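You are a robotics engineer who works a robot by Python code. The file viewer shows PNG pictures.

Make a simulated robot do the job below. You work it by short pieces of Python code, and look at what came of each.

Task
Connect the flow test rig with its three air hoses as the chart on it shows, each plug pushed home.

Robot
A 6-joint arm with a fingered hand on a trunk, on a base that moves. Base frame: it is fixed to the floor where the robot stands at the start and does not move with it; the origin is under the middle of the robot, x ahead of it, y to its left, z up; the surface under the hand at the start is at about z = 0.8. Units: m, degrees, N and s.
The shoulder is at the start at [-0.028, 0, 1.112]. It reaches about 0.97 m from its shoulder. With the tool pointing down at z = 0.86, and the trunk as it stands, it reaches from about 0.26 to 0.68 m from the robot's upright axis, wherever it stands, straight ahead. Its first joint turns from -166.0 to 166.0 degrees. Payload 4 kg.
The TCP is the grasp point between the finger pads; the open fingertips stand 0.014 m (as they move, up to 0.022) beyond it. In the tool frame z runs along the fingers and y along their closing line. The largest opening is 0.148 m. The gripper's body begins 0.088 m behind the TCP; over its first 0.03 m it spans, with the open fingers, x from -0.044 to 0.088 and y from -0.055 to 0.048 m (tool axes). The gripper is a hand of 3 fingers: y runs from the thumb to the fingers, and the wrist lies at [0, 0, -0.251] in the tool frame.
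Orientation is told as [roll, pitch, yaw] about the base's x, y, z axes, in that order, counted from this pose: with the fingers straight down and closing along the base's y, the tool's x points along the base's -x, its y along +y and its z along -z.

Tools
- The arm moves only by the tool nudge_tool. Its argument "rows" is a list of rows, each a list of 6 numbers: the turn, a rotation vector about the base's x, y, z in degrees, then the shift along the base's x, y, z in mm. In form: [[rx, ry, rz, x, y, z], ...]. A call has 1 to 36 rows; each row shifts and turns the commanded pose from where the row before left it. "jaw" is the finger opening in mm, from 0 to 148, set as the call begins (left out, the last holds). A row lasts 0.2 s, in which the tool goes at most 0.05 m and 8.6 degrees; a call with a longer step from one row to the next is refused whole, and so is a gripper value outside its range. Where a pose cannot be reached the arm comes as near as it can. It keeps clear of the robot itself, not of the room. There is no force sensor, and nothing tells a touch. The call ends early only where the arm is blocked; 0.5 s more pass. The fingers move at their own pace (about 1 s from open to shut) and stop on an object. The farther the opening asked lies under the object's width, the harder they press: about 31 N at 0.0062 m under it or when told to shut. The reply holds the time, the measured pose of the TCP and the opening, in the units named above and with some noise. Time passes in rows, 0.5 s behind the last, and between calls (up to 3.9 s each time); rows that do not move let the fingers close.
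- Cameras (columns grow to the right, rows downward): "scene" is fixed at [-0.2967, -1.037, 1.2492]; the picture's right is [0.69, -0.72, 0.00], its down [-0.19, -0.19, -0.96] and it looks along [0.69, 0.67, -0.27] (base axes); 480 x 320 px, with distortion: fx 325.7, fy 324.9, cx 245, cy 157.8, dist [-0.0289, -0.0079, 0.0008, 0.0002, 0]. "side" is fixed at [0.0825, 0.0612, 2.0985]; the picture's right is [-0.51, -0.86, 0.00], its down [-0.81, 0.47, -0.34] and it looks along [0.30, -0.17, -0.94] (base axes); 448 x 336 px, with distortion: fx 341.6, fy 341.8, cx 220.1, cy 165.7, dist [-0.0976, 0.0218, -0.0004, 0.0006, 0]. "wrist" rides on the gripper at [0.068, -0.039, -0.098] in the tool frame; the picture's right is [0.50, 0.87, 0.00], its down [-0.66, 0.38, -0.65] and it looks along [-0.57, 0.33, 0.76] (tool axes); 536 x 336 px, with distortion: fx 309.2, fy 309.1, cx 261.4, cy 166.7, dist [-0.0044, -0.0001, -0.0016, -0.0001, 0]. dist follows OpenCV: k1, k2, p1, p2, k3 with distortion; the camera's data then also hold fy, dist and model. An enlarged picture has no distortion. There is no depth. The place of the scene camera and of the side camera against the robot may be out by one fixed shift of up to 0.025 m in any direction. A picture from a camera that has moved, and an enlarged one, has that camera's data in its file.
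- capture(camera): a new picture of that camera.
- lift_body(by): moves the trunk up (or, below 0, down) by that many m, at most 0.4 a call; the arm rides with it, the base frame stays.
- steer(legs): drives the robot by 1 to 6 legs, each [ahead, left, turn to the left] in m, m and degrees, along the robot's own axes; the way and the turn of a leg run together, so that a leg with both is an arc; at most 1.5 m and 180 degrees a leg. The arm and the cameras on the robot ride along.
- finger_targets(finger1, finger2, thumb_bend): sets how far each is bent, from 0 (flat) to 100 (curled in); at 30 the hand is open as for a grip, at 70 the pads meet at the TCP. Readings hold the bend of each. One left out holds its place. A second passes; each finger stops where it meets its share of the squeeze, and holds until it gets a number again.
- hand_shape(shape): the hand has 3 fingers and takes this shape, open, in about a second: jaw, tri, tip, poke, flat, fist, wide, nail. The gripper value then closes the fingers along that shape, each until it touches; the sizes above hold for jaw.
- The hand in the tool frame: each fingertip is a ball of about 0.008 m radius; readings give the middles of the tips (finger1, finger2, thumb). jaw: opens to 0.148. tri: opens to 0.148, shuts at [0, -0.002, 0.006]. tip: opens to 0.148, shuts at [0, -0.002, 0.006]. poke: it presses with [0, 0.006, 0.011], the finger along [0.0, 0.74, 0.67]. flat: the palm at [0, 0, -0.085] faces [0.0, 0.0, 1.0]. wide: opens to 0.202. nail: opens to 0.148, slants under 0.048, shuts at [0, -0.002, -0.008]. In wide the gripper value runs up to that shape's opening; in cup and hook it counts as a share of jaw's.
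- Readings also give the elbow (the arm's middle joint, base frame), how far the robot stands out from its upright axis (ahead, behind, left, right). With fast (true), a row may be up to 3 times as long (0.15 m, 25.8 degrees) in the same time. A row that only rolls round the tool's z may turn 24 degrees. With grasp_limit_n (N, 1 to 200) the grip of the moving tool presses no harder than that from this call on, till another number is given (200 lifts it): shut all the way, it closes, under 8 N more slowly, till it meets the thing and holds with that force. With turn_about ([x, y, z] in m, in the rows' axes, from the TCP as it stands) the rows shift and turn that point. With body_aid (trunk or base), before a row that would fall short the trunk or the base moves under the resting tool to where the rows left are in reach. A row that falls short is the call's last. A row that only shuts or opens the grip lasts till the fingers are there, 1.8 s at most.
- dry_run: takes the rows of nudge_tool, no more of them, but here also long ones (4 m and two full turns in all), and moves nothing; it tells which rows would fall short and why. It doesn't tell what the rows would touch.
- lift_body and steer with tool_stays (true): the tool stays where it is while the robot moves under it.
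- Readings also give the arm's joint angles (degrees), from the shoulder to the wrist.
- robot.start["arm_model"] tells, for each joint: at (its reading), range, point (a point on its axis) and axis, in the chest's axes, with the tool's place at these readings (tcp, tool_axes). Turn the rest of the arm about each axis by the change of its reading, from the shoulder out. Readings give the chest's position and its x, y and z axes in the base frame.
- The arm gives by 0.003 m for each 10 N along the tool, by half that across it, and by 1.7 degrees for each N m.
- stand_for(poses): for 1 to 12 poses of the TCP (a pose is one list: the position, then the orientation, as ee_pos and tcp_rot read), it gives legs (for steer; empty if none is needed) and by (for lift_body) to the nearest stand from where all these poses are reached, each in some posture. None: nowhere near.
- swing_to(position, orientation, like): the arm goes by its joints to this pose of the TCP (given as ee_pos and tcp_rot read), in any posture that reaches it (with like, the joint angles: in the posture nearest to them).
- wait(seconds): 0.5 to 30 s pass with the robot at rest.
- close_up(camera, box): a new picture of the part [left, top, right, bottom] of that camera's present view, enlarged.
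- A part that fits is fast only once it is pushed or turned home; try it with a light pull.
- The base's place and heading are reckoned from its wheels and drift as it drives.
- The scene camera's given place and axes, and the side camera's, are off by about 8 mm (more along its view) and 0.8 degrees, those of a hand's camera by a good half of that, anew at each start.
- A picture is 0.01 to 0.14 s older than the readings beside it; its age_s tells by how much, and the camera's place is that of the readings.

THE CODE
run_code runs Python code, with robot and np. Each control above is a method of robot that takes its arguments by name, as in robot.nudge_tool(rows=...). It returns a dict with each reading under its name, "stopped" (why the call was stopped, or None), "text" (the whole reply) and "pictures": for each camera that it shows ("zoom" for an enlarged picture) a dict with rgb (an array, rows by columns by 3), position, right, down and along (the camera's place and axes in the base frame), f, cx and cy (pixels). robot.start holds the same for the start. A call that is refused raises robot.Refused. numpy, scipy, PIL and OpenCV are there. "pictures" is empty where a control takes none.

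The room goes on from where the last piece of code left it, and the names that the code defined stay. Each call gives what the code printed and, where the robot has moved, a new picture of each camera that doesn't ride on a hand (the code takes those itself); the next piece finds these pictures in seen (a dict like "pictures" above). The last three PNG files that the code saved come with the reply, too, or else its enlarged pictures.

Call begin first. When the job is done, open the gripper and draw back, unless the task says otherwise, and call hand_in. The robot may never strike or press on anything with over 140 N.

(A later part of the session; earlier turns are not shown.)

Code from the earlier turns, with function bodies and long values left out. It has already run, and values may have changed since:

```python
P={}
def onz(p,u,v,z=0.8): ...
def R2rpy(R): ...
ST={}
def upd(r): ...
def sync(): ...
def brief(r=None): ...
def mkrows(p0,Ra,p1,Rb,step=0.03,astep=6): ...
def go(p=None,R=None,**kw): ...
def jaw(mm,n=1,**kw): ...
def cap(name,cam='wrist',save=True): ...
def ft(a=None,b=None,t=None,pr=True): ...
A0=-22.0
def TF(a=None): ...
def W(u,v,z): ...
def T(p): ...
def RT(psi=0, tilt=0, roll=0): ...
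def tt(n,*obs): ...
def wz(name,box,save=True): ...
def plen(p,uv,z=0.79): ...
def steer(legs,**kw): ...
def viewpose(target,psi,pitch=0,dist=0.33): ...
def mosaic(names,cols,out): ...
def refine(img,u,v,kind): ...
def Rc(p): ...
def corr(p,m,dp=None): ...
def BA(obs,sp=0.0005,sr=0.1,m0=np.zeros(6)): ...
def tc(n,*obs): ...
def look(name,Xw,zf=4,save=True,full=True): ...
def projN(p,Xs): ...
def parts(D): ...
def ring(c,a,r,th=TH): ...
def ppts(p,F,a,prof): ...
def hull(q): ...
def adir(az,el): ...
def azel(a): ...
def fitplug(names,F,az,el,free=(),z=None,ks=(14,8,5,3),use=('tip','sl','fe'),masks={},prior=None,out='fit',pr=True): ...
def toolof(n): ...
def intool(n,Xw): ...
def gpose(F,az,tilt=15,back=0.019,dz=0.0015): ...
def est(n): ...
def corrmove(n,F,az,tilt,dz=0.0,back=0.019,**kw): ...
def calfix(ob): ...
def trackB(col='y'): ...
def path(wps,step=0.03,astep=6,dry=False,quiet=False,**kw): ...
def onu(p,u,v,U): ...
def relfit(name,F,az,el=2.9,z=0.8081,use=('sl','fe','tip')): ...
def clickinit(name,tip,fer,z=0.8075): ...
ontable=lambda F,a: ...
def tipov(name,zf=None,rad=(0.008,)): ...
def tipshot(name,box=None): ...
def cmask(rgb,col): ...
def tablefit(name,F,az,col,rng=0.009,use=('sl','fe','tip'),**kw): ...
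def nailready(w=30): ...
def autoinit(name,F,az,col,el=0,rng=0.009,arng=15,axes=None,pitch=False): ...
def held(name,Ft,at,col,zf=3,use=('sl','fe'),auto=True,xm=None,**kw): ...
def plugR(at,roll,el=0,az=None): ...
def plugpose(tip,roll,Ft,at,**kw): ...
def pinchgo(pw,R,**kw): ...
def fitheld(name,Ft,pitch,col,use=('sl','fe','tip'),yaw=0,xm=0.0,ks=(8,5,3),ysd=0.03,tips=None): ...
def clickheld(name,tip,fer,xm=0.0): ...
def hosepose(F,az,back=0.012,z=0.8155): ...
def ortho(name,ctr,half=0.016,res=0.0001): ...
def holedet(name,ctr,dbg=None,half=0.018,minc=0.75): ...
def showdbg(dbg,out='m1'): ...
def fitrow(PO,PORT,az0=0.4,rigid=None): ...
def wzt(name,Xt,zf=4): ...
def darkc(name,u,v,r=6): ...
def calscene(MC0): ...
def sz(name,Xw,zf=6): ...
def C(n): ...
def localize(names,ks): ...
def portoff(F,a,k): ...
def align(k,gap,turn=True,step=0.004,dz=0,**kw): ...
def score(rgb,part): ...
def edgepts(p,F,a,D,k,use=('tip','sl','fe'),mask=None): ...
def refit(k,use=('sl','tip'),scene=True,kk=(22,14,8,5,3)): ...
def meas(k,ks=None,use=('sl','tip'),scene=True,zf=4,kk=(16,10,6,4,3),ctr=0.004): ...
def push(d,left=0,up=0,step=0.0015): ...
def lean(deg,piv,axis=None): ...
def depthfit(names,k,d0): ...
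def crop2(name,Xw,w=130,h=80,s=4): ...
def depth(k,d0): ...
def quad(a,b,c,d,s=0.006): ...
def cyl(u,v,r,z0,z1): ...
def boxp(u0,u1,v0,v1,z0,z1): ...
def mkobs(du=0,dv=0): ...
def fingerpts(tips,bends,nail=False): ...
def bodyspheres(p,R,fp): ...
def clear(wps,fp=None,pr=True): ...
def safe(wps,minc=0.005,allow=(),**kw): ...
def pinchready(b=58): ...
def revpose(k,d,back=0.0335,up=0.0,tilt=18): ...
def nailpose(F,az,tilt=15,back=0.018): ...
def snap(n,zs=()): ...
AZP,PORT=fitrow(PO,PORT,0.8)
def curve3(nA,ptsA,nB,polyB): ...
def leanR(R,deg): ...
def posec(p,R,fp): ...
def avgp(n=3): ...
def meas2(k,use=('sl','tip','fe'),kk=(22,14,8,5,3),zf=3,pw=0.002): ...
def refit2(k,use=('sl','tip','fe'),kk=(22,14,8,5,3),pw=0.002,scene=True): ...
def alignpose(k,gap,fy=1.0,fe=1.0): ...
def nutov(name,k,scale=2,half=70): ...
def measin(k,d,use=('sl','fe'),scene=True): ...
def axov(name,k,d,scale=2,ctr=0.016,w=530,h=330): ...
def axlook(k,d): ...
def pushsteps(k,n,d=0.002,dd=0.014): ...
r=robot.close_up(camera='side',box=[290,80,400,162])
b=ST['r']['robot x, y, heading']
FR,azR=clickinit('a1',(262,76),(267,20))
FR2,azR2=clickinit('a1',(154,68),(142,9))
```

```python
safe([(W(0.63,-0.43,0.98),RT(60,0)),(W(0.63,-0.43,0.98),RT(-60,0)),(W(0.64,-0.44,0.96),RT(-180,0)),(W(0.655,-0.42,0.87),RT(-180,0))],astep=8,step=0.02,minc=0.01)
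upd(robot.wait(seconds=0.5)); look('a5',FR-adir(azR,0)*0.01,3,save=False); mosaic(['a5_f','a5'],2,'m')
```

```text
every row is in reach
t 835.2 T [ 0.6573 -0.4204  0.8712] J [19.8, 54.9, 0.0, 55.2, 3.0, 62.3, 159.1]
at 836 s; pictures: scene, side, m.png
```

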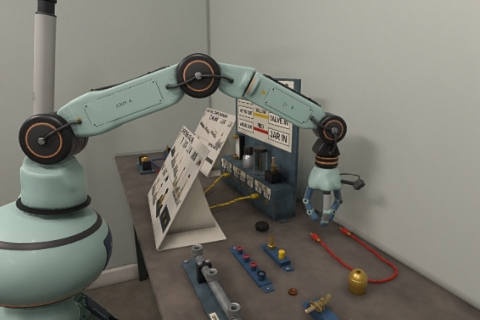

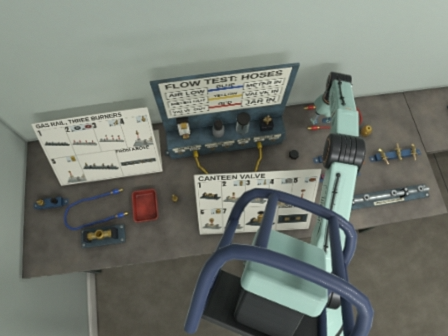

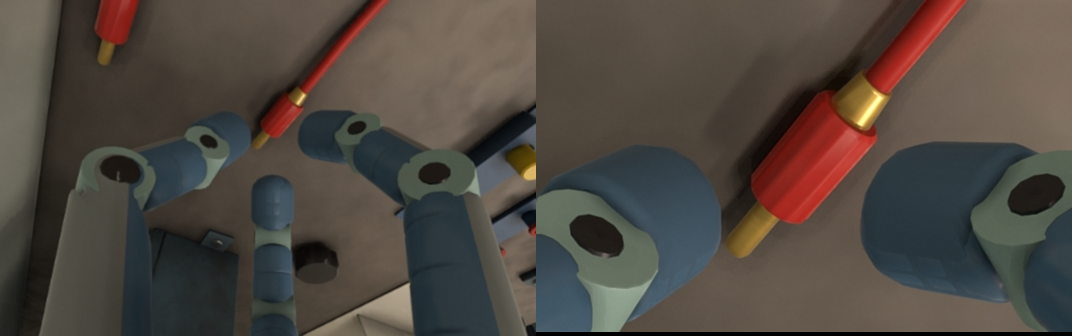

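```python
F0,az0=clickinit('a5',(737-536,250),(880-536,80)); FR,aR=tablefit('a5',F0,az0,'r'); azR=azel(aR)[0]
p,R=hosepose(FR,azR,back=0.014); print(T(p))
safe([(p+[0,0,0.025],R),(p+[0,0,0.008],R)],step=0.008,minc=0.005)
e=avgp(2)-ST['cp']; print(T(e)*1000); go(p-e,R,step=0.004); upd(robot.wait(seconds=0.5)); cap('a1',save=False)
mosaic(['o_a5','a1'],2,'m')
```

```text
F [ 0.6449 -0.3969  0.8077] az,el [85.61  0.89] med 0.27 {}
[ 0.6394 -0.4426  0.8155]
every row is in reach
t 837.8 T [ 0.6405 -0.4429  0.8238] J [22.0, 57.7, 0.0, 57.8, 3.6, 57.0, 160.7]
[ 1.1803 -0.2572  0.15  ]
t 839.7 T [ 0.6412 -0.4431  0.8164] J [21.9, 58.3, 0.0, 57.9, 3.6, 56.3, 160.6]
at 840 s; pictures: scene, side, m.png
```

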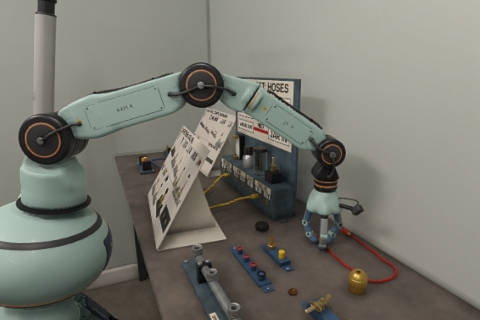

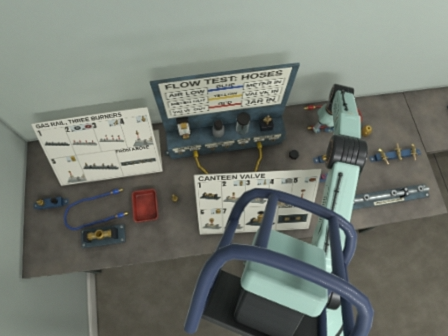

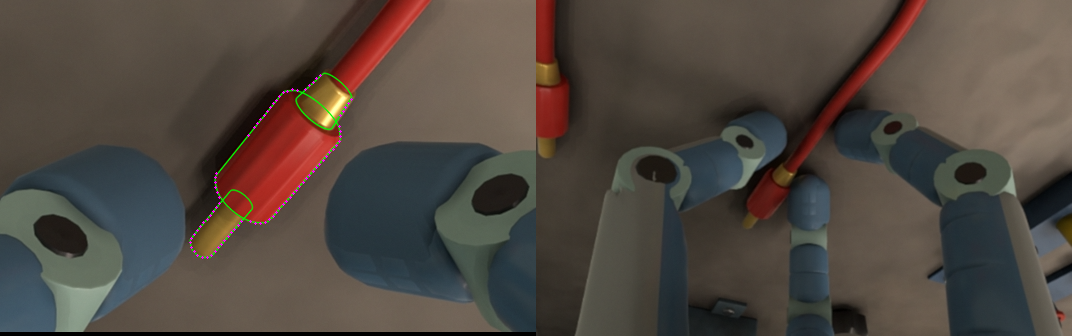

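```python
jaw(0,3,grasp_limit_n=16); print(ST['r']['fingertips'])
go(ST['cp']+[0,0,0.018],None,step=0.004); upd(robot.wait(seconds=0.7)); cap('a1',save=False); sz('a2',W(0.66,-0.43,0.83),5); mosaic(['a1','a2'],2,'m')
```

```text
[[0.0063, 0.0055, 0.0079], [-0.0042, 0.0062, 0.0066], [0.0001, -0.0108, 0.0069]]
t 843.4 T [ 0.6418 -0.4421  0.8351] J [21.9, 56.9, 0.0, 58.0, 3.6, 57.6, 160.8]
at 844 s; pictures: scene, side, m.png
```

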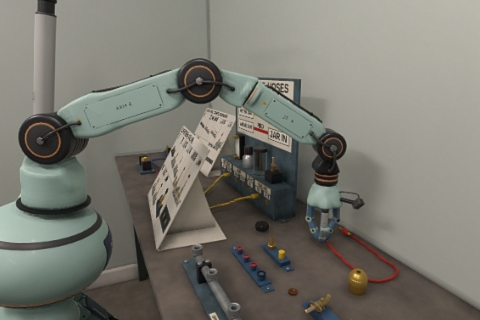

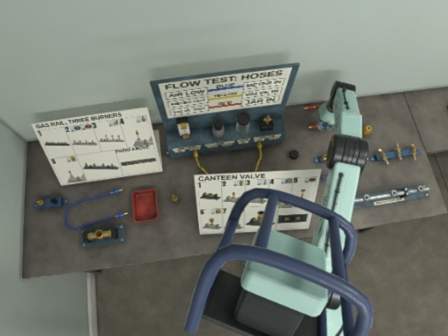

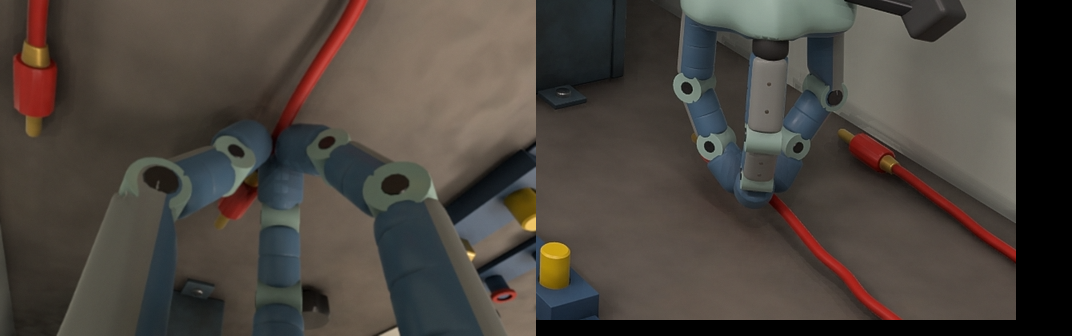

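```python
jaw(0,2,grasp_limit_n=22)
safe([(W(0.648,-0.445,0.90),RT(-180,0,-12)),(W(0.655,-0.45,1.0),RT(-180,0,-25))],step=0.012,astep=2,minc=0.01)
cap('a1',save=False); sz('a2',W(0.68,-0.48,0.90),2.5)
safe([(W(0.65,-0.45,1.12),RT(-180,0,-30))],step=0.012,astep=2,minc=0.01)
upd(robot.wait(seconds=0.7)); cap('a3',save=False); sz('a4',W(0.68,-0.48,0.95),2); mosaic(['a1','a2','a3','a4'],2,'m')
```

```text
would fall short: row 2 (row 2: the arm is stretched; short by 0.029 m and 4.0 degrees; the last pose is in reach with the trunk moved by 0.05 m; with body_aid the robot looks for a place from which the rows are in reach)
Traceback (most recent call last):
  File "code170", line 2, in <module>
    safe([(W(0.648,-0.445,0.90),RT(-180,0,-12)),(W(0.655,-0.45,1.0),RT(-180,0,-25))],step=0.012,astep=2,minc=0.01)
    ~~~~^^^^^^^^^^^^^^^^^^^^^^^^^^^^^^^^^^^^^^^^^^^^^^^^^^^^^^^^^^^^^^^^^^^^^^^^^^^^^^^^^^^^^^^^^^^^^^^^^^^^^^^^^^
  File "code91", line 59, in safe
    if not path(wps,dry=True): raise RuntimeError('not in reach')
                               ^^^^^^^^^^^^^^^^^^^^^^^^^^^^^^^^^^
RuntimeError: not in reach
at 845 s; pictures: scene, side
```

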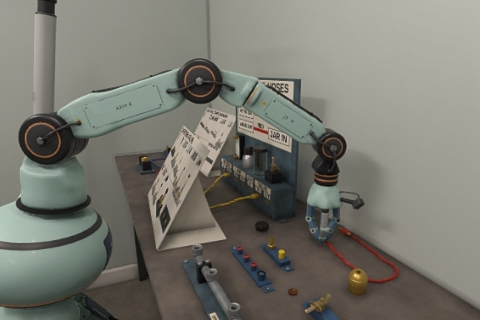

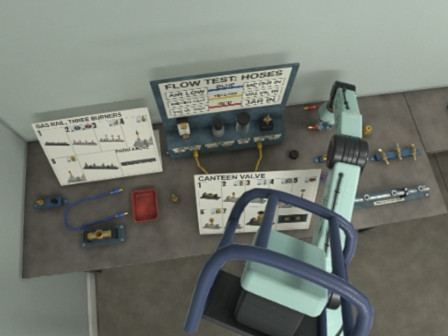

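```python
r=robot.close_up(camera='side',box=[250,170,448,318]); P['a1']=r['pictures']['zoom']
r=robot.close_up(camera='scene',box=[0,160,240,320]); P['a2']=r['pictures']['zoom']
mosaic(['a1','a2'],2,'m'); print(ST['r']['stands out'])
```

```text
[0.646, 0.286, 0.359, 0.345]
at 845 s; pictures: m.png
```

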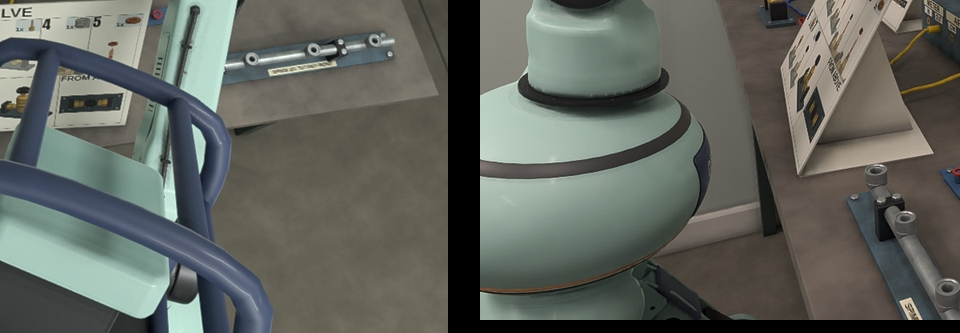

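```python
for uv,z in [((235,134),0.0),((270,124),0.3),((230,128),0.8),((438,95),0.8),((235,134),0.05)]: print(uv,z,T(onz(C('a1'),*uv,z)))
print('left leg',T(onz(C('a2'),768-480,234,0.0)))
print(robot.start['text'][:1500])
```

```text
(235, 134) 0.0 [ 0.265  -0.8413  0.    ]
(270, 124) 0.3 [ 0.2476 -0.8013  0.3   ]
(230, 128) 0.8 [ 0.1996 -0.477   0.8   ]
(438, 95) 0.8 [ 0.2034 -0.8751  0.8   ]
(235, 134) 0.05 [ 0.2602 -0.8189  0.05  ]
left leg [0.2573 0.8016 0.    ]
time: 0.0
ee_pos: [0.1432, -0.397, 1.0887]
tcp_rot: [0.0, 0.0, 0.0]
gripper_width: 0.148
shape: jaw
bend: [30.0, 30.0, 30.0]
fingertips: [[0.0708, 0.0409, 0.0067], [-0.0708, 0.0414, 0.005], [-0.0002, -0.0822, 0.0058]]
joint angles: [71.1, 8.5, 0.0, 107.2, 8.9, 61.9, -165.1]
elbow: [0.055, -0.0811, 1.4673]
trunk travel left (down, up): [-0.263, 0.054]
robot x, y, heading: [0.0018, -0.0035, -0.3]
stands out: [0.26, 0.286, 0.359, 0.489]
chest position: [-0.0578, 0.0003, 1.1164]
chest axes: [[0.9895, 0.0, -0.1443], [0.0, 1.0, 0.0], [0.1443, 0.0, 0.9895]]
at 845 s; pictures: none, as the robot has not moved
```

```python
safe([(W(0.642,-0.445,0.90),RT(-175,0,-8)),(W(0.64,-0.445,0.97),RT(-155,0,-12))],step=0.012,astep=2,minc=0.01)
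steer([[0,-0.22,0]],tool_stays=True)
cap('a1',save=False); sz('a2',W(0.68,-0.48,0.90),2.5); mosaic(['a1','a2'],2,'m')
```

```text
every row is in reach
t 848.6 T [ 0.6424 -0.4446  0.9704] J [25.7, 58.5, 0.0, 32.4, 11.0, 90.6, 128.7]
t 853.9 p [0.4296, -0.6556, 0.9709] rot [-0.1, -11.6, 93.2] w 0.0 J [7.1, 42.1, 0.0, 63.4, 11.5, 72.6, 144.2] stop None
base [ 0.0491 -0.4218] 0.3000000000000007 stands [0.691, 0.286, 0.359, 0.26] tcp [ 0.6439 -0.4469  0.9709]
at 854 s; pictures: scene, side, m.png
```

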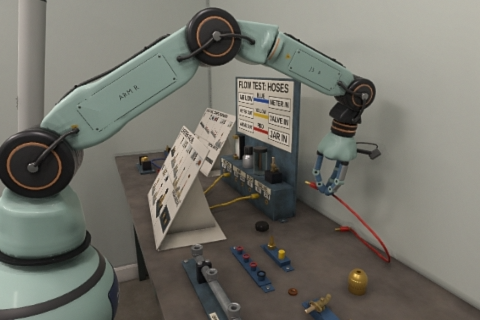

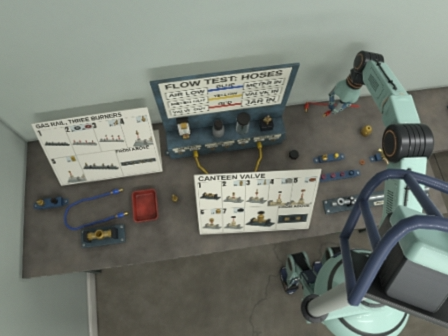

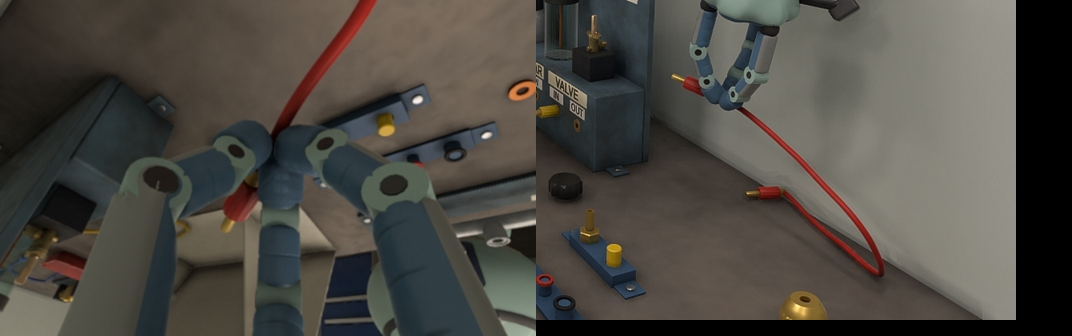

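```python
safe([(W(0.63,-0.445,1.05),RT(-155,0,-20))],step=0.01,astep=2,minc=0.01)
upd(robot.wait(seconds=0.7)); sz('a1',W(0.68,-0.48,0.93),2)
safe([(W(0.62,-0.445,1.13),RT(-155,0,-20))],step=0.01,astep=2,minc=0.01)
upd(robot.wait(seconds=0.7)); sz('a2',W(0.68,-0.48,0.97),2); cap('a3',save=False); r=robot.close_up(camera='side',box=[280,60,420,165]); P['a4']=r['pictures']['zoom']; mosaic(['a1','a2','a3','a4'],2,'m')
```

```text
every row is in reach
t 856.1 T [ 0.6283 -0.4461  1.0497] J [10.1, 40.0, 0.0, 55.9, 18.0, 87.9, 142.7]
every row is in reach
t 859.2 T [ 0.6198 -0.4451  1.1304] J [10.4, 37.0, 0.0, 48.4, 18.1, 98.0, 145.6]
at 860 s; pictures: scene, side, m.png
```

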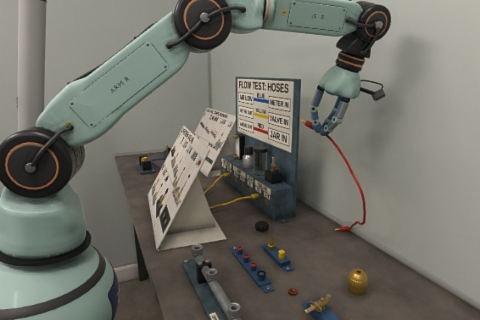

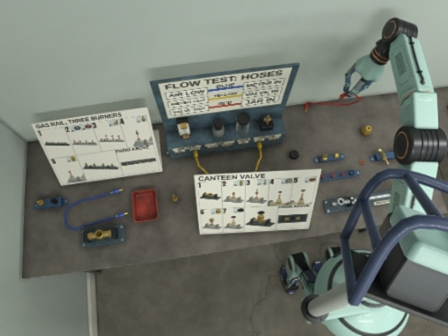

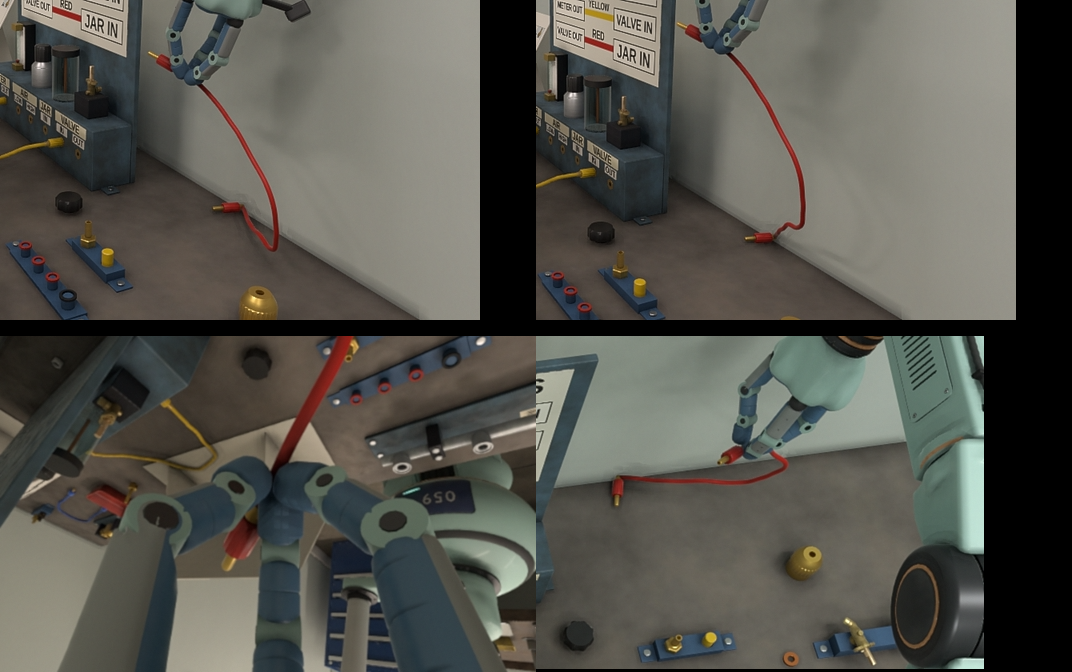

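```python
wps=[(W(0.58,-0.44,1.19),RT(-140,0,-20)),(W(0.56,-0.44,1.20),RT(-90,0,-18)),(W(0.58,-0.43,1.20),RT(-30,0,-20))]
safe(wps,step=0.01,astep=4,minc=0.01)
upd(robot.wait(seconds=0.7)); sz('a2',W(0.66,-0.44,1.0),1.8); r=robot.close_up(camera='side',box=[280,60,420,165]); P['a4']=r['pictures']['zoom']; mosaic(['a2','a4'],2,'m')
```

```text
every row is in reach
t 868.1 T [ 0.5797 -0.4289  1.2008] J [-6.5, 28.9, 0.0, 51.0, -17.4, 103.5, 34.6]
at 869 s; pictures: scene, side, m.png
```

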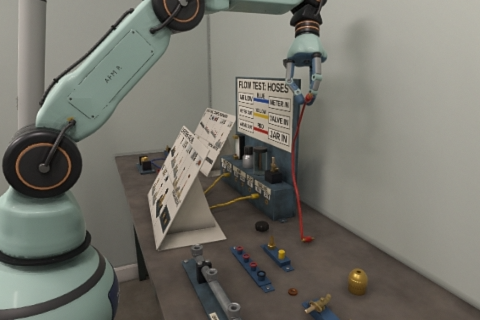

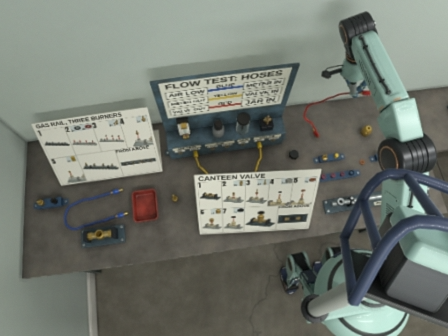

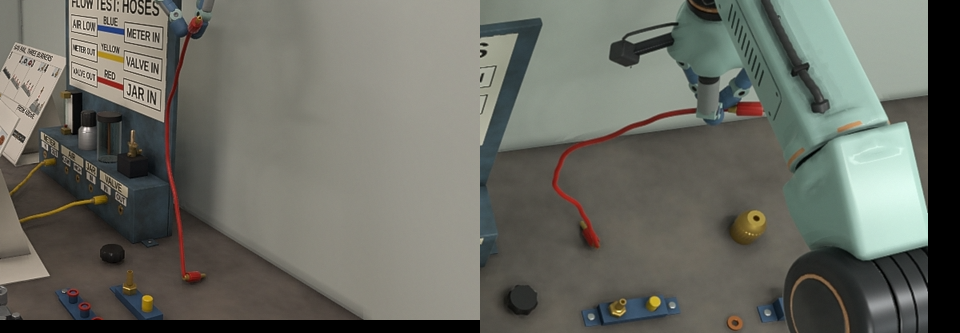

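```python
for wps in ([(W(0.58,-0.43,1.30),RT(-10,0,-30)),(W(0.57,-0.42,1.37),RT(15,0,-38)),(W(0.60,-0.40,1.39),RT(90,0,-40))],):
    path(wps,dry=True)
safe(wps[:2],step=0.01,astep=3,minc=0.01)
upd(robot.wait(seconds=1)); sz('a2',W(0.6,-0.42,1.0),1.6); r=robot.close_up(camera='side',box=[280,60,420,165]); P['a4']=r['pictures']['zoom']; mosaic(['a2','a4'],2,'m')
```

```text
every row is in reach
every row is in reach
t 873.1 T [ 0.5685 -0.4196  1.3688] J [-18.6, 19.7, 0.0, 44.9, -42.6, 105.5, -8.6]
at 876 s; pictures: scene, side, m.png
```

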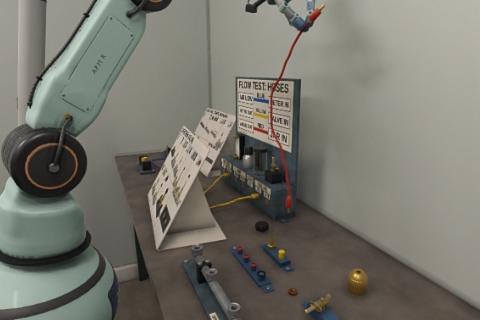

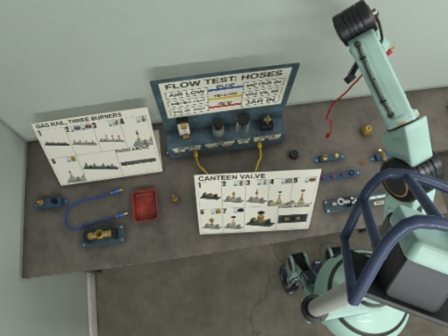

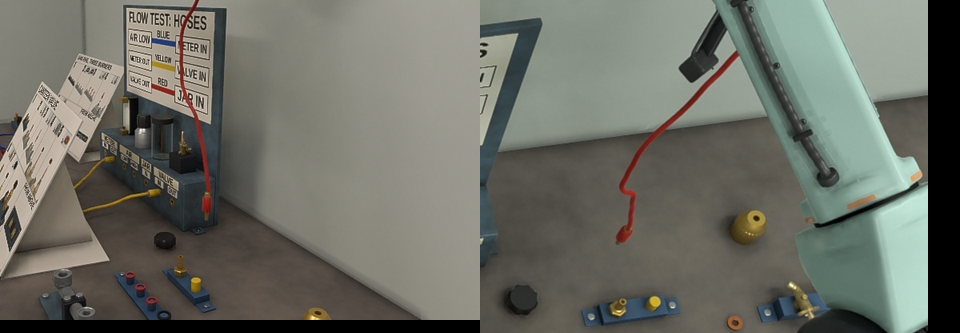

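```python
safe([(W(0.60,-0.41,1.385),RT(85,0,-38))],step=0.01,astep=3,minc=0.01)
steer([[0,0.28,0]],tool_stays=True)
upd(robot.wait(seconds=2)); sz('a2',W(0.55,-0.40,1.0),1.6); r=robot.close_up(camera='side',box=[250,70,390,175]); P['a4']=r['pictures']['zoom']; mosaic(['a2','a4'],2,'m')
```

```text
every row is in reach
t 884.1 T [ 0.6002 -0.4093  1.3854] J [-3.4, -0.2, 0.0, 70.5, -6.4, 63.7, -80.3]
t 890.9 p [0.405, -0.6043, 1.3858] rot [0.3, -38.1, -27.3] w 0.0 J [36.6, 15.1, 0.0, 51.0, 23.6, 73.7, -118.9] stop None
base [ 0.0545 -0.1406] 0.10000000000000142 stands [0.571, 0.286, 0.358, 0.326] tcp [ 0.6019 -0.4086  1.3858]
at 893 s; pictures: scene, side, m.png
```

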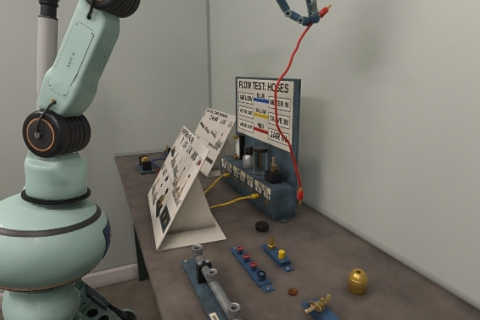

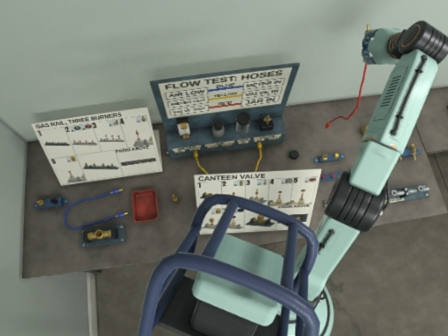

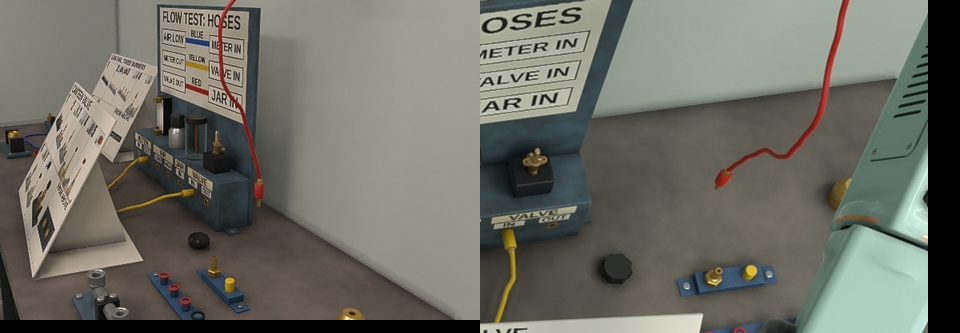

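```python
tb=tc('Btip',('a2',259,208),('a4',236,189)); fb=tc('Bfer',('a2',259,179),('a4',250,168))
cv_=curve3('a2',[(232,5),(222,40),(223,75),(235,100),(246,130),(255,160)],'a4',[(366,0),(362,30),(350,70),(340,115),(322,143),(308,158),(298,156),(286,150),(270,157),(250,168)])
print(T(ST['p']))
```

```text
Btip [ 0.5851 -0.4122  0.9171] [0.0, 0.0]
Bfer [ 0.5848 -0.4125  0.9686] [0.0025, 0.0025]
(232, 5) [ 0.4442 -0.5492  1.2403] 188.1
(222, 40) [ 0.4345 -0.5456  1.2013] 174.1
(223, 75) [ 0.4343 -0.5505  1.1617] 166.4
(235, 100) [ 0.4446 -0.5619  1.1335] 160.9
(246, 130) [ 0.4526 -0.5754  1.1   ] 158.2
(255, 160) [ 0.4574 -0.5896  1.0671] 158.3
[ 0.6018 -0.4082  1.3859]
at 893 s; pictures: none, as the robot has not moved
```

```python
R=RT(85,0,-38)
safe([(W(0.545,-0.36,1.385),R),(W(0.54,-0.26,1.385),R),(W(0.555,-0.225,1.385),R)],step=0.008,astep=3,minc=0.01)
upd(robot.wait(seconds=1.5))
safe([(W(0.555,-0.225,1.285),R)],step=0.008,minc=0.01)
upd(robot.wait(seconds=1.5)); sz('a2',W(0.52,-0.2,1.0),1.8); r=robot.close_up(camera='side',box=[190,70,330,175]); P['a4']=r['pictures']['zoom']; sz('a3',W(0.53,-0.22,0.84),4); cap('a1',save=False); mosaic(['a2','a4','a3','a1'],2,'m')
```

```text
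every row is in reach
t 899.2 T [ 0.5544 -0.2234  1.3839] J [13.8, -6.6, 0.0, 78.9, 7.5, 62.0, -98.5]
every row is in reach
t 904.8 T [ 0.556  -0.2242  1.284 ] J [13.1, -8.4, 0.0, 97.4, 8.3, 45.4, -100.7]
at 907 s; pictures: scene, side, m.png
```

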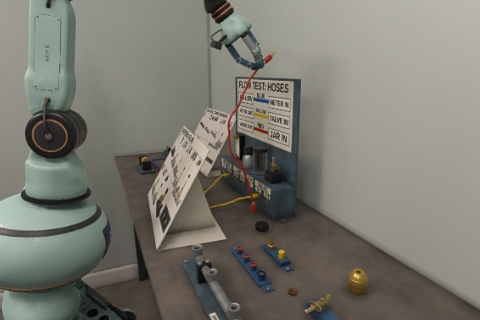

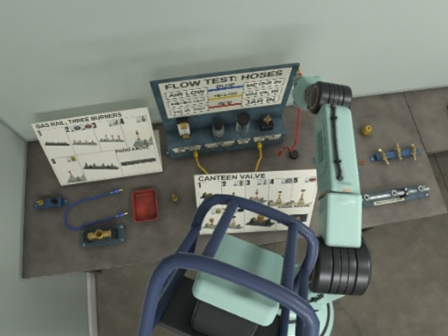

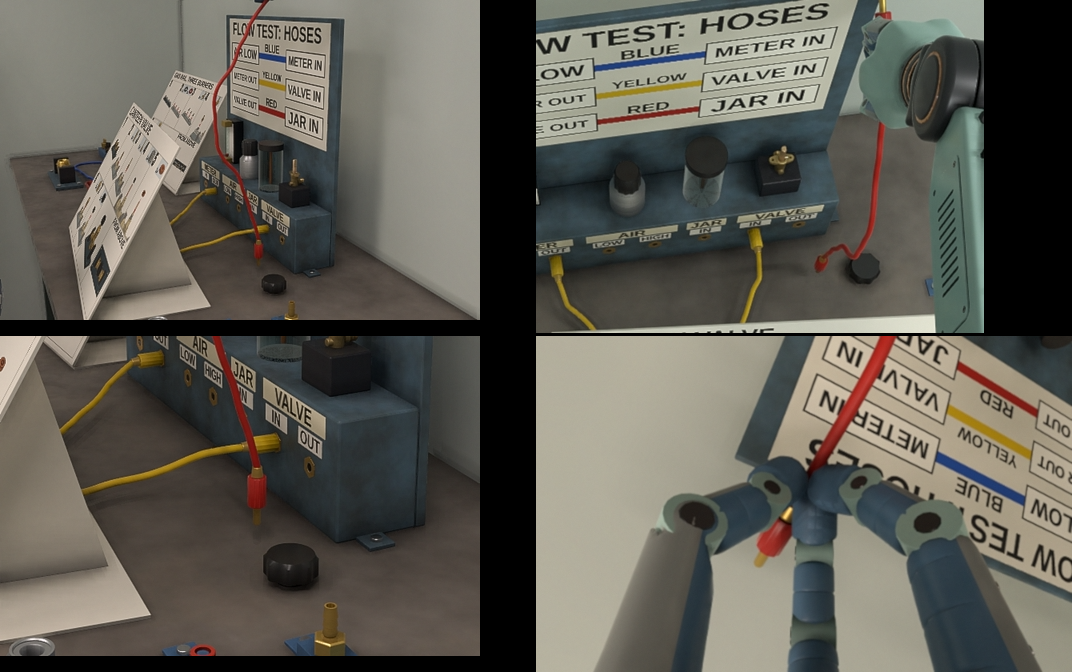

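```python
def trio(Xw=W(0.52,-0.15,0.95),Xb=W(0.51,-0.18,0.83),zf=2):
    upd(robot.wait(seconds=1.0)); sz('a2',Xw,zf); r=robot.close_up(camera='side',box=[180,85,320,190]); P['a4']=r['pictures']['zoom']; sz('a3',Xb,4); cap('a1',save=False); mosaic(['a2','a4','a3','a1'],2,'m')
safe([(W(0.562,-0.228,1.28),R),(W(0.562,-0.228,1.266),R),(W(0.53,-0.195,1.255),R),(W(0.505,-0.16,1.225),RT(80,0,-32)),(W(0.505,-0.135,1.18),RT(80,0,-28))],step=0.006,astep=2,minc=0.01)
trio()
```

```text
every row is in reach
t 913.2 T [ 0.5051 -0.1348  1.1798] J [-4.1, -9.8, 0.0, 112.1, -10.9, 42.6, -69.2]
at 914 s; pictures: scene, side, m.png
```

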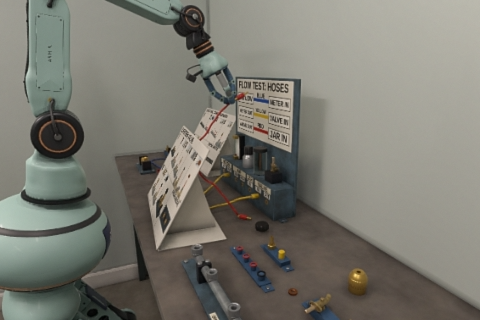

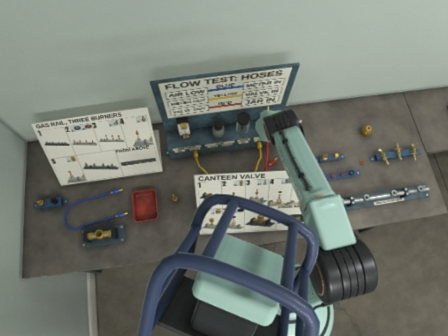

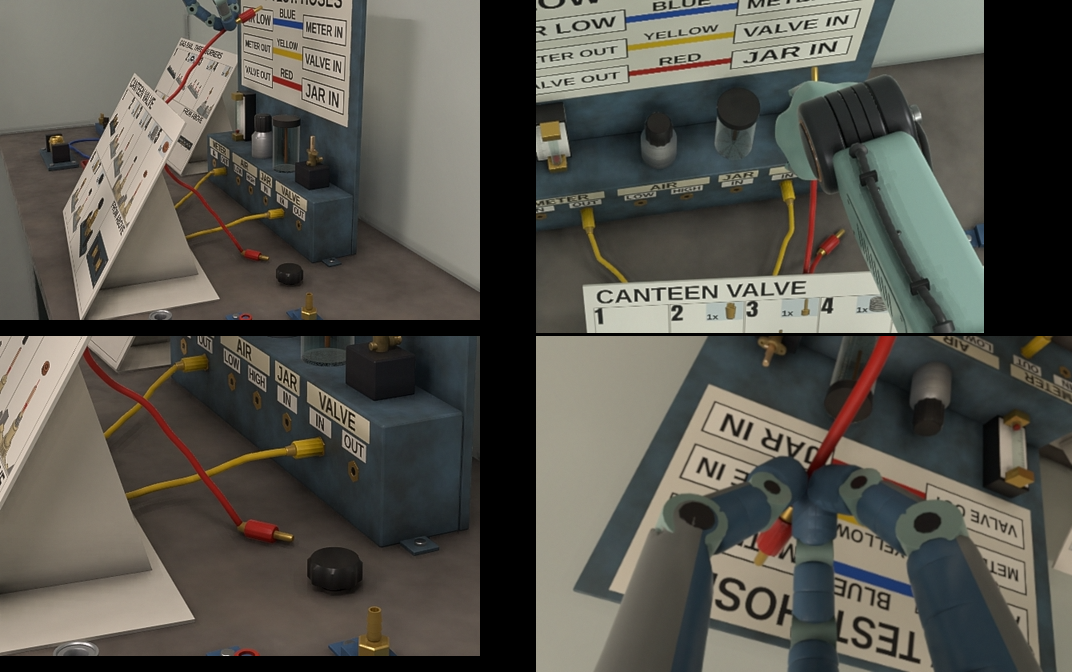

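```python
HELD=[]
_fp0=globals().get('_fp0',fingerpts)
def fingerpts(tips,bends,nail=False): return _fp0(tips,bends,nail)+list(HELD)
HELD[:]=[(-0.06,0,0.009,0.005),(-0.04,0,0.009,0.009)]
safe([(W(0.515,-0.10,1.12),RT(92,0,-22)),(W(0.52,-0.06,1.05),RT(108,0,-14))],step=0.006,astep=2,minc=0.01)
trio()
```

```text
every row is in reach
t 919.9 T [ 0.521  -0.0583  1.048 ] J [-8.2, 7.5, 0.0, 109.9, 1.3, 40.5, -100.2]
at 921 s; pictures: scene, side, m.png
```

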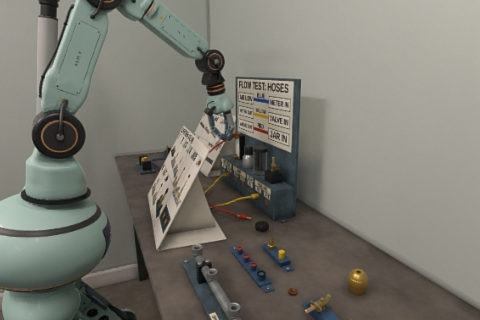

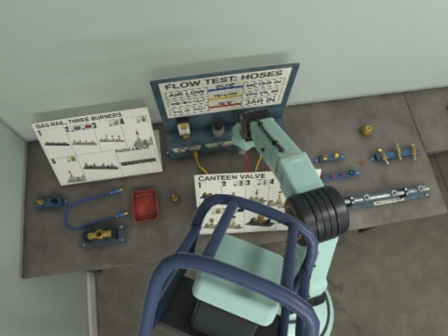

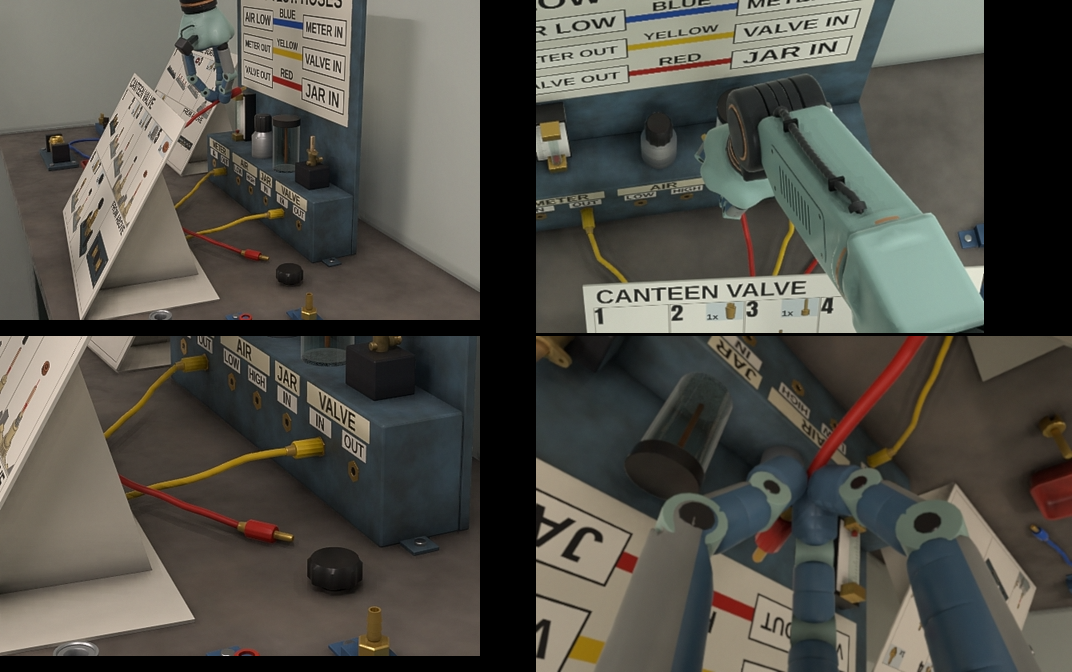

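```python
safe([(W(0.513,-0.04,0.99),RT(118,0,-7)),(W(0.508,-0.03,0.92),RT(120,0,-3))],step=0.006,astep=2,minc=0.01)
trio()
```

```text
every row is in reach
t 926.6 T [ 0.5087 -0.0296  0.9201] J [-12.1, 23.9, 0.0, 107.9, -1.5, 37.3, -106.4]
at 928 s; pictures: scene, side, m.png
```

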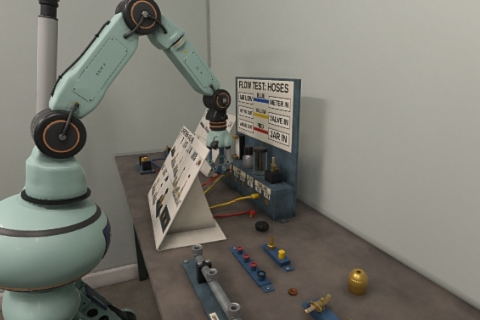

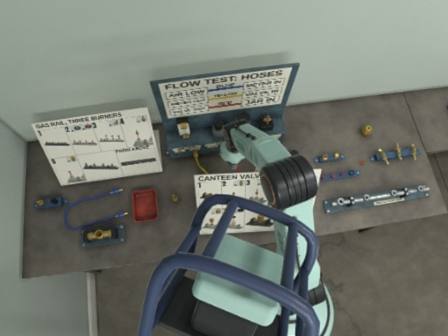

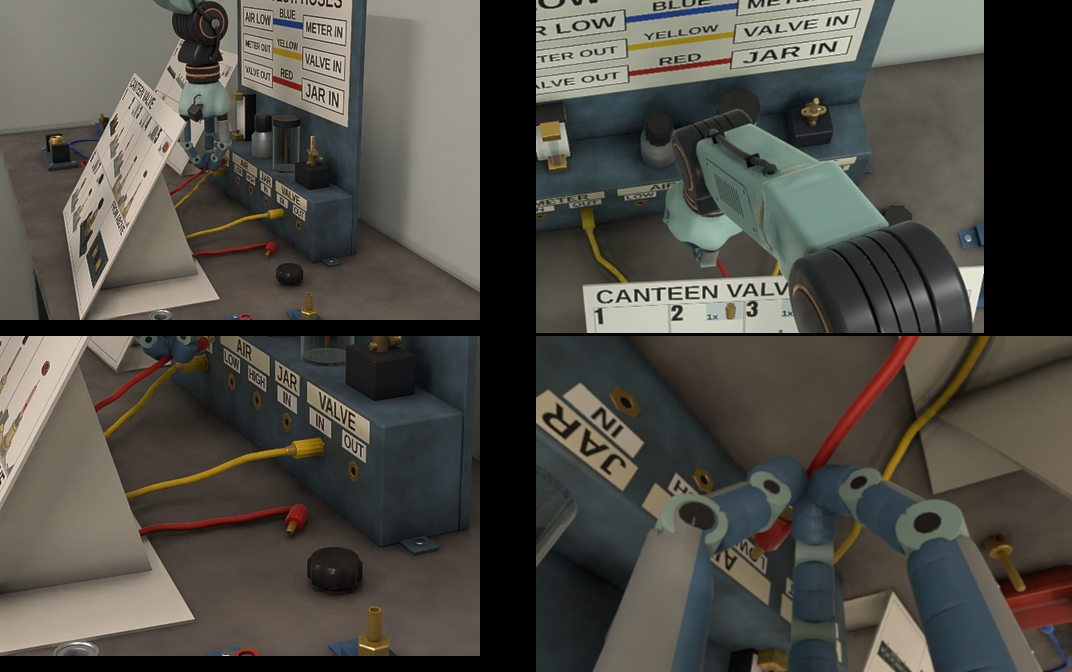

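```python
safe([(W(0.495,-0.025,0.87),RT(110,0,0)),(W(0.478,-0.02,0.835),RT(100,0,0))],step=0.005,astep=1.5,minc=0.01)
trio()
```

```text
clearance mm {'sign': (23, 'wrist')}
every row is in reach
t 931.9 T [ 0.4791 -0.0193  0.8363] J [-14.4, 32.3, 0.0, 111.4, -4.7, 28.2, -81.1]
at 933 s; pictures: scene, side, m.png
```

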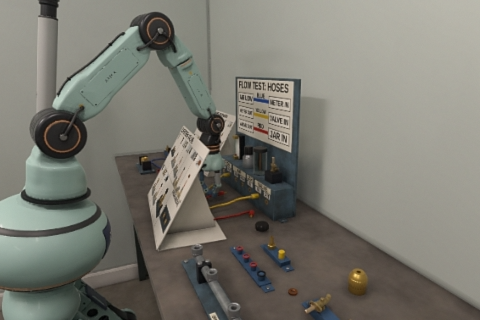

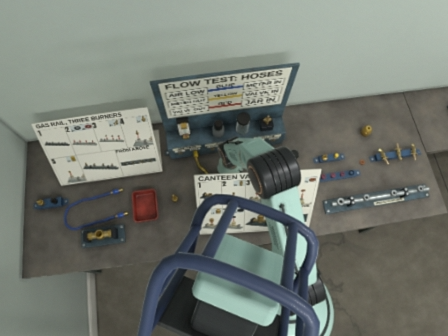

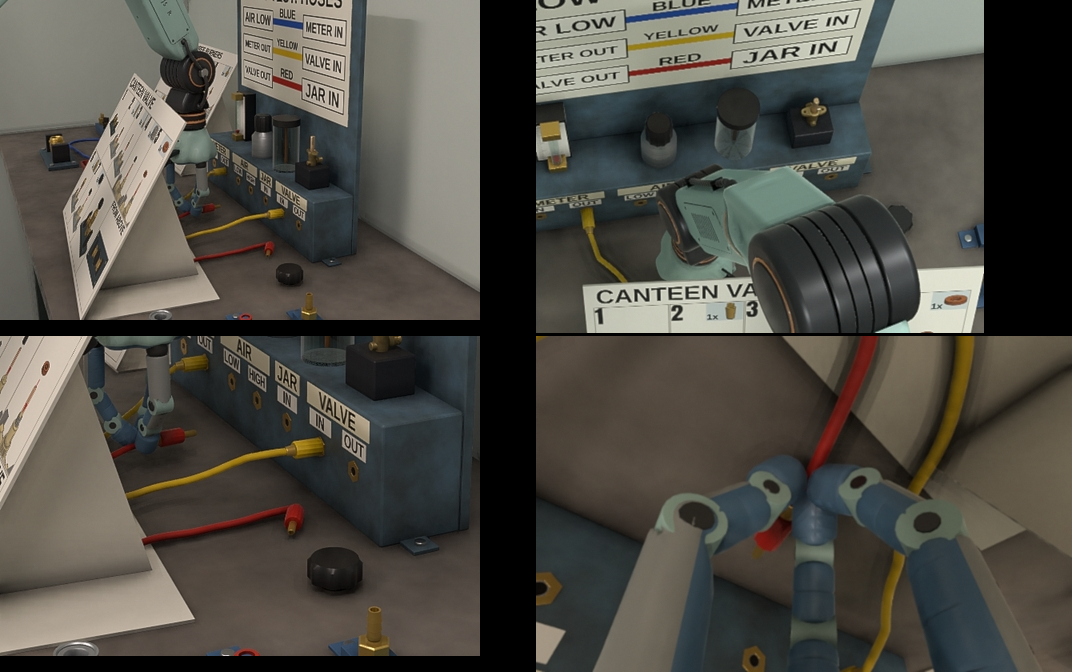

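```python
safe([(W(0.462,-0.02,0.835),RT(95,0,10)),(W(0.44,-0.022,0.838),RT(88,0,18))],step=0.005,astep=1.5,minc=0.008)
trio()
```

```text
every row is in reach
t 936.3 T [ 0.4424 -0.0198  0.8379] J [-12.7, 37.0, 0.0, 103.0, 3.7, 49.2, -77.9]
at 937 s; pictures: scene, side, m.png
```

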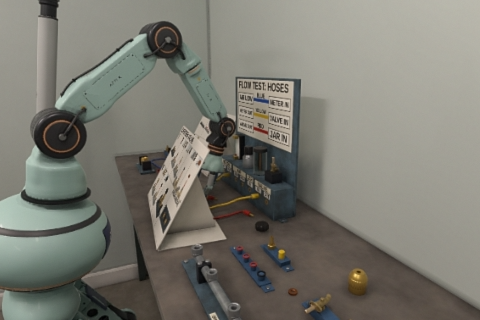

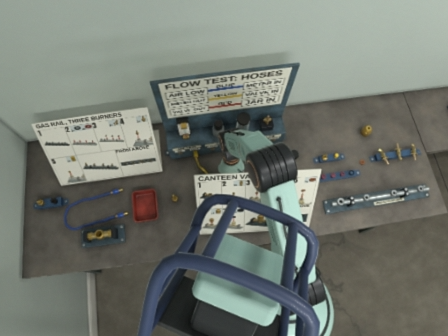

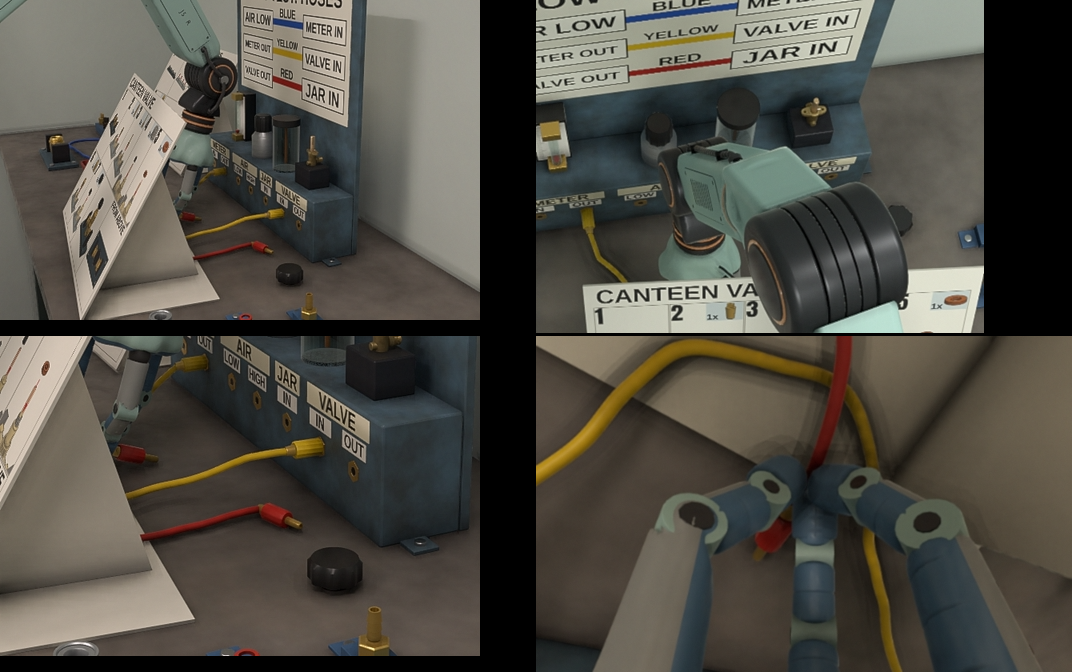

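```python
safe([(W(0.42,-0.026,0.836),RT(84,0,20))],step=0.004,astep=1.5,minc=0.008)
upd(robot.wait(seconds=1)); sz('b1',W(0.51,-0.18,0.83),4)
safe([(W(0.436,-0.026,0.826),RT(90,0,13))],step=0.004,astep=1.5,minc=0.008)
upd(robot.wait(seconds=1)); sz('b2',W(0.51,-0.18,0.83),4)
jaw(5,3,grasp_limit_n=3); jaw(12,3); jaw(20,3); HELD[:]=[]
upd(robot.wait(seconds=1)); sz('b3',W(0.51,-0.18,0.83),4); cap('b4',save=False); mosaic(['b1','b2','b3','b4'],2,'m')
```

```text
clearance mm {'sign': (11, 'camera')}
every row is in reach
t 938.8 T [ 0.422  -0.0257  0.8341] J [-11.7, 36.5, 0.0, 105.8, 5.7, 48.9, -76.3]
clearance mm {'sign': (15, 'camera')}
every row is in reach
t 941.5 T [ 0.4371 -0.0258  0.8268] J [-13.0, 35.5, 0.0, 108.2, 2.1, 40.9, -78.2]
at 947 s; pictures: scene, side, m.png
```

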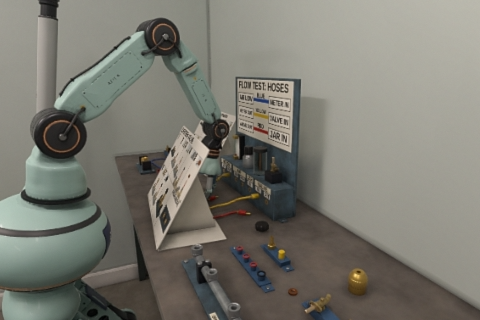

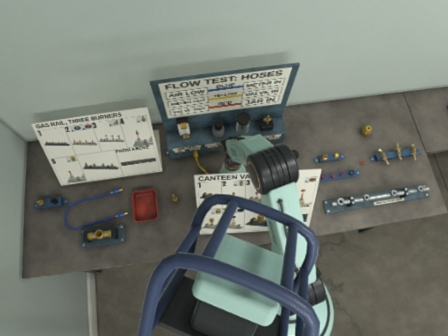

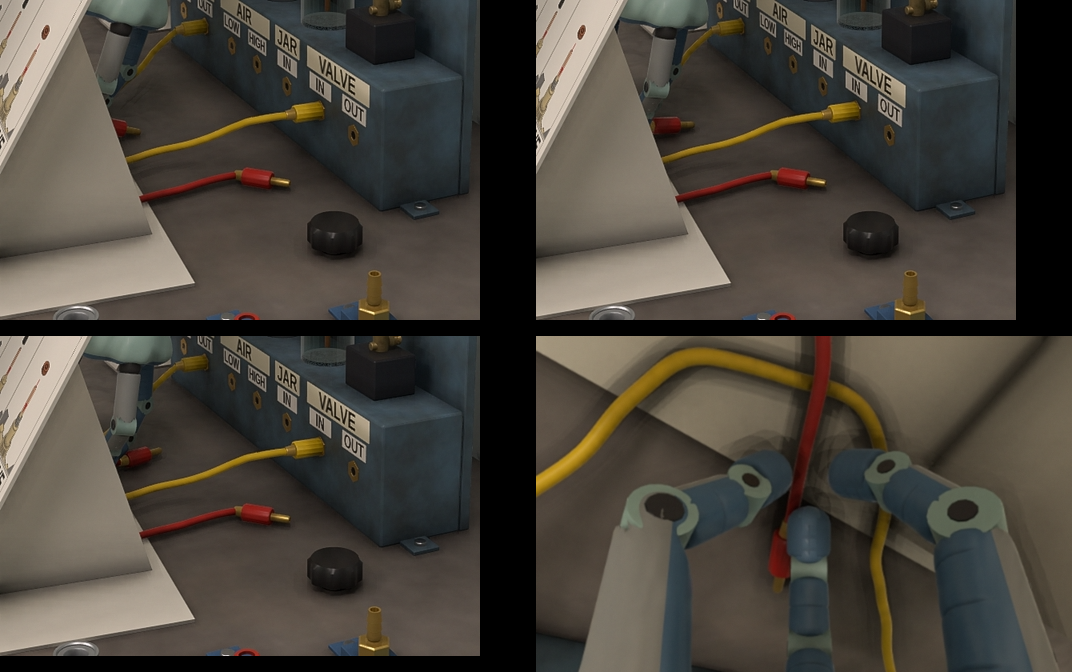

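```python
safe([(W(0.445,-0.026,0.845),RT(90,0,13)),(W(0.48,-0.03,0.87),RT(90,0,3)),(W(0.51,-0.04,0.89),RT(90,0,0))],step=0.008,astep=2,minc=0.008)
jaw(40,2)
PO=[]
def portshot(n,ks,zf=3):
    upd(robot.wait(seconds=0.5)); cap(n,save=False); dbg=[]
    for k in ks:
        r=holedet(n,PORT[k],dbg,minc=0.72)
        if r and 3.1<r[2]<3.9: PO.append((k,n,*r[0])); print(n,k,(T(r[1]-PORT[k])*1000).round(1),round(r[3],2))
portshot('p1',[3,4,5,7])
safe([(W(0.51,-0.10,0.895),RT(70,0))],step=0.01); portshot('p2',[3,4,5,7])
safe([(W(0.515,-0.16,0.895),RT(30,0))],step=0.01); portshot('p3',[3,4,5,7])
safe([(W(0.52,-0.235,0.885),RT(0,0))],step=0.01); portshot('p4',[3,4,5,7])
mosaic(['p1','p2','p3','p4'],2,'m')
```

```text
clearance mm {'sign': (21, 'camera')}
every row is in reach
t 950.5 T [ 0.5105 -0.0396  0.8903] J [-11.1, 28.2, 0.0, 105.7, -2.2, 37.7, -76.7]
p1 3 [-0.  -7.7  4.3] 0.87
p1 4 [-0.  -5.7  4.2] 0.91
clearance mm {'rig': (23, 'finger'), 'shelf': (12, 'finger')}
every row is in reach
t 953.8 T [ 0.5116 -0.0999  0.8941] J [-4.2, 26.7, 0.0, 107.3, -0.7, 37.6, -65.1]
p2 4 [-0.  -5.6  2.3] 0.92
clearance mm {'rig': (22, 'finger'), 'shelf': (12, 'finger')}
every row is in reach
t 956.0 T [ 0.5168 -0.1588  0.8949] J [2.9, 27.3, 0.0, 106.2, 0.8, 38.2, -32.9]
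clearance mm {'shelf': (22, 'finger')}
every row is in reach
t 958.4 T [ 0.5188 -0.2349  0.8837] J [11.6, 29.9, 0.0, 104.0, 2.5, 37.9, -13.2]
at 959 s; pictures: scene, side, m.png
```

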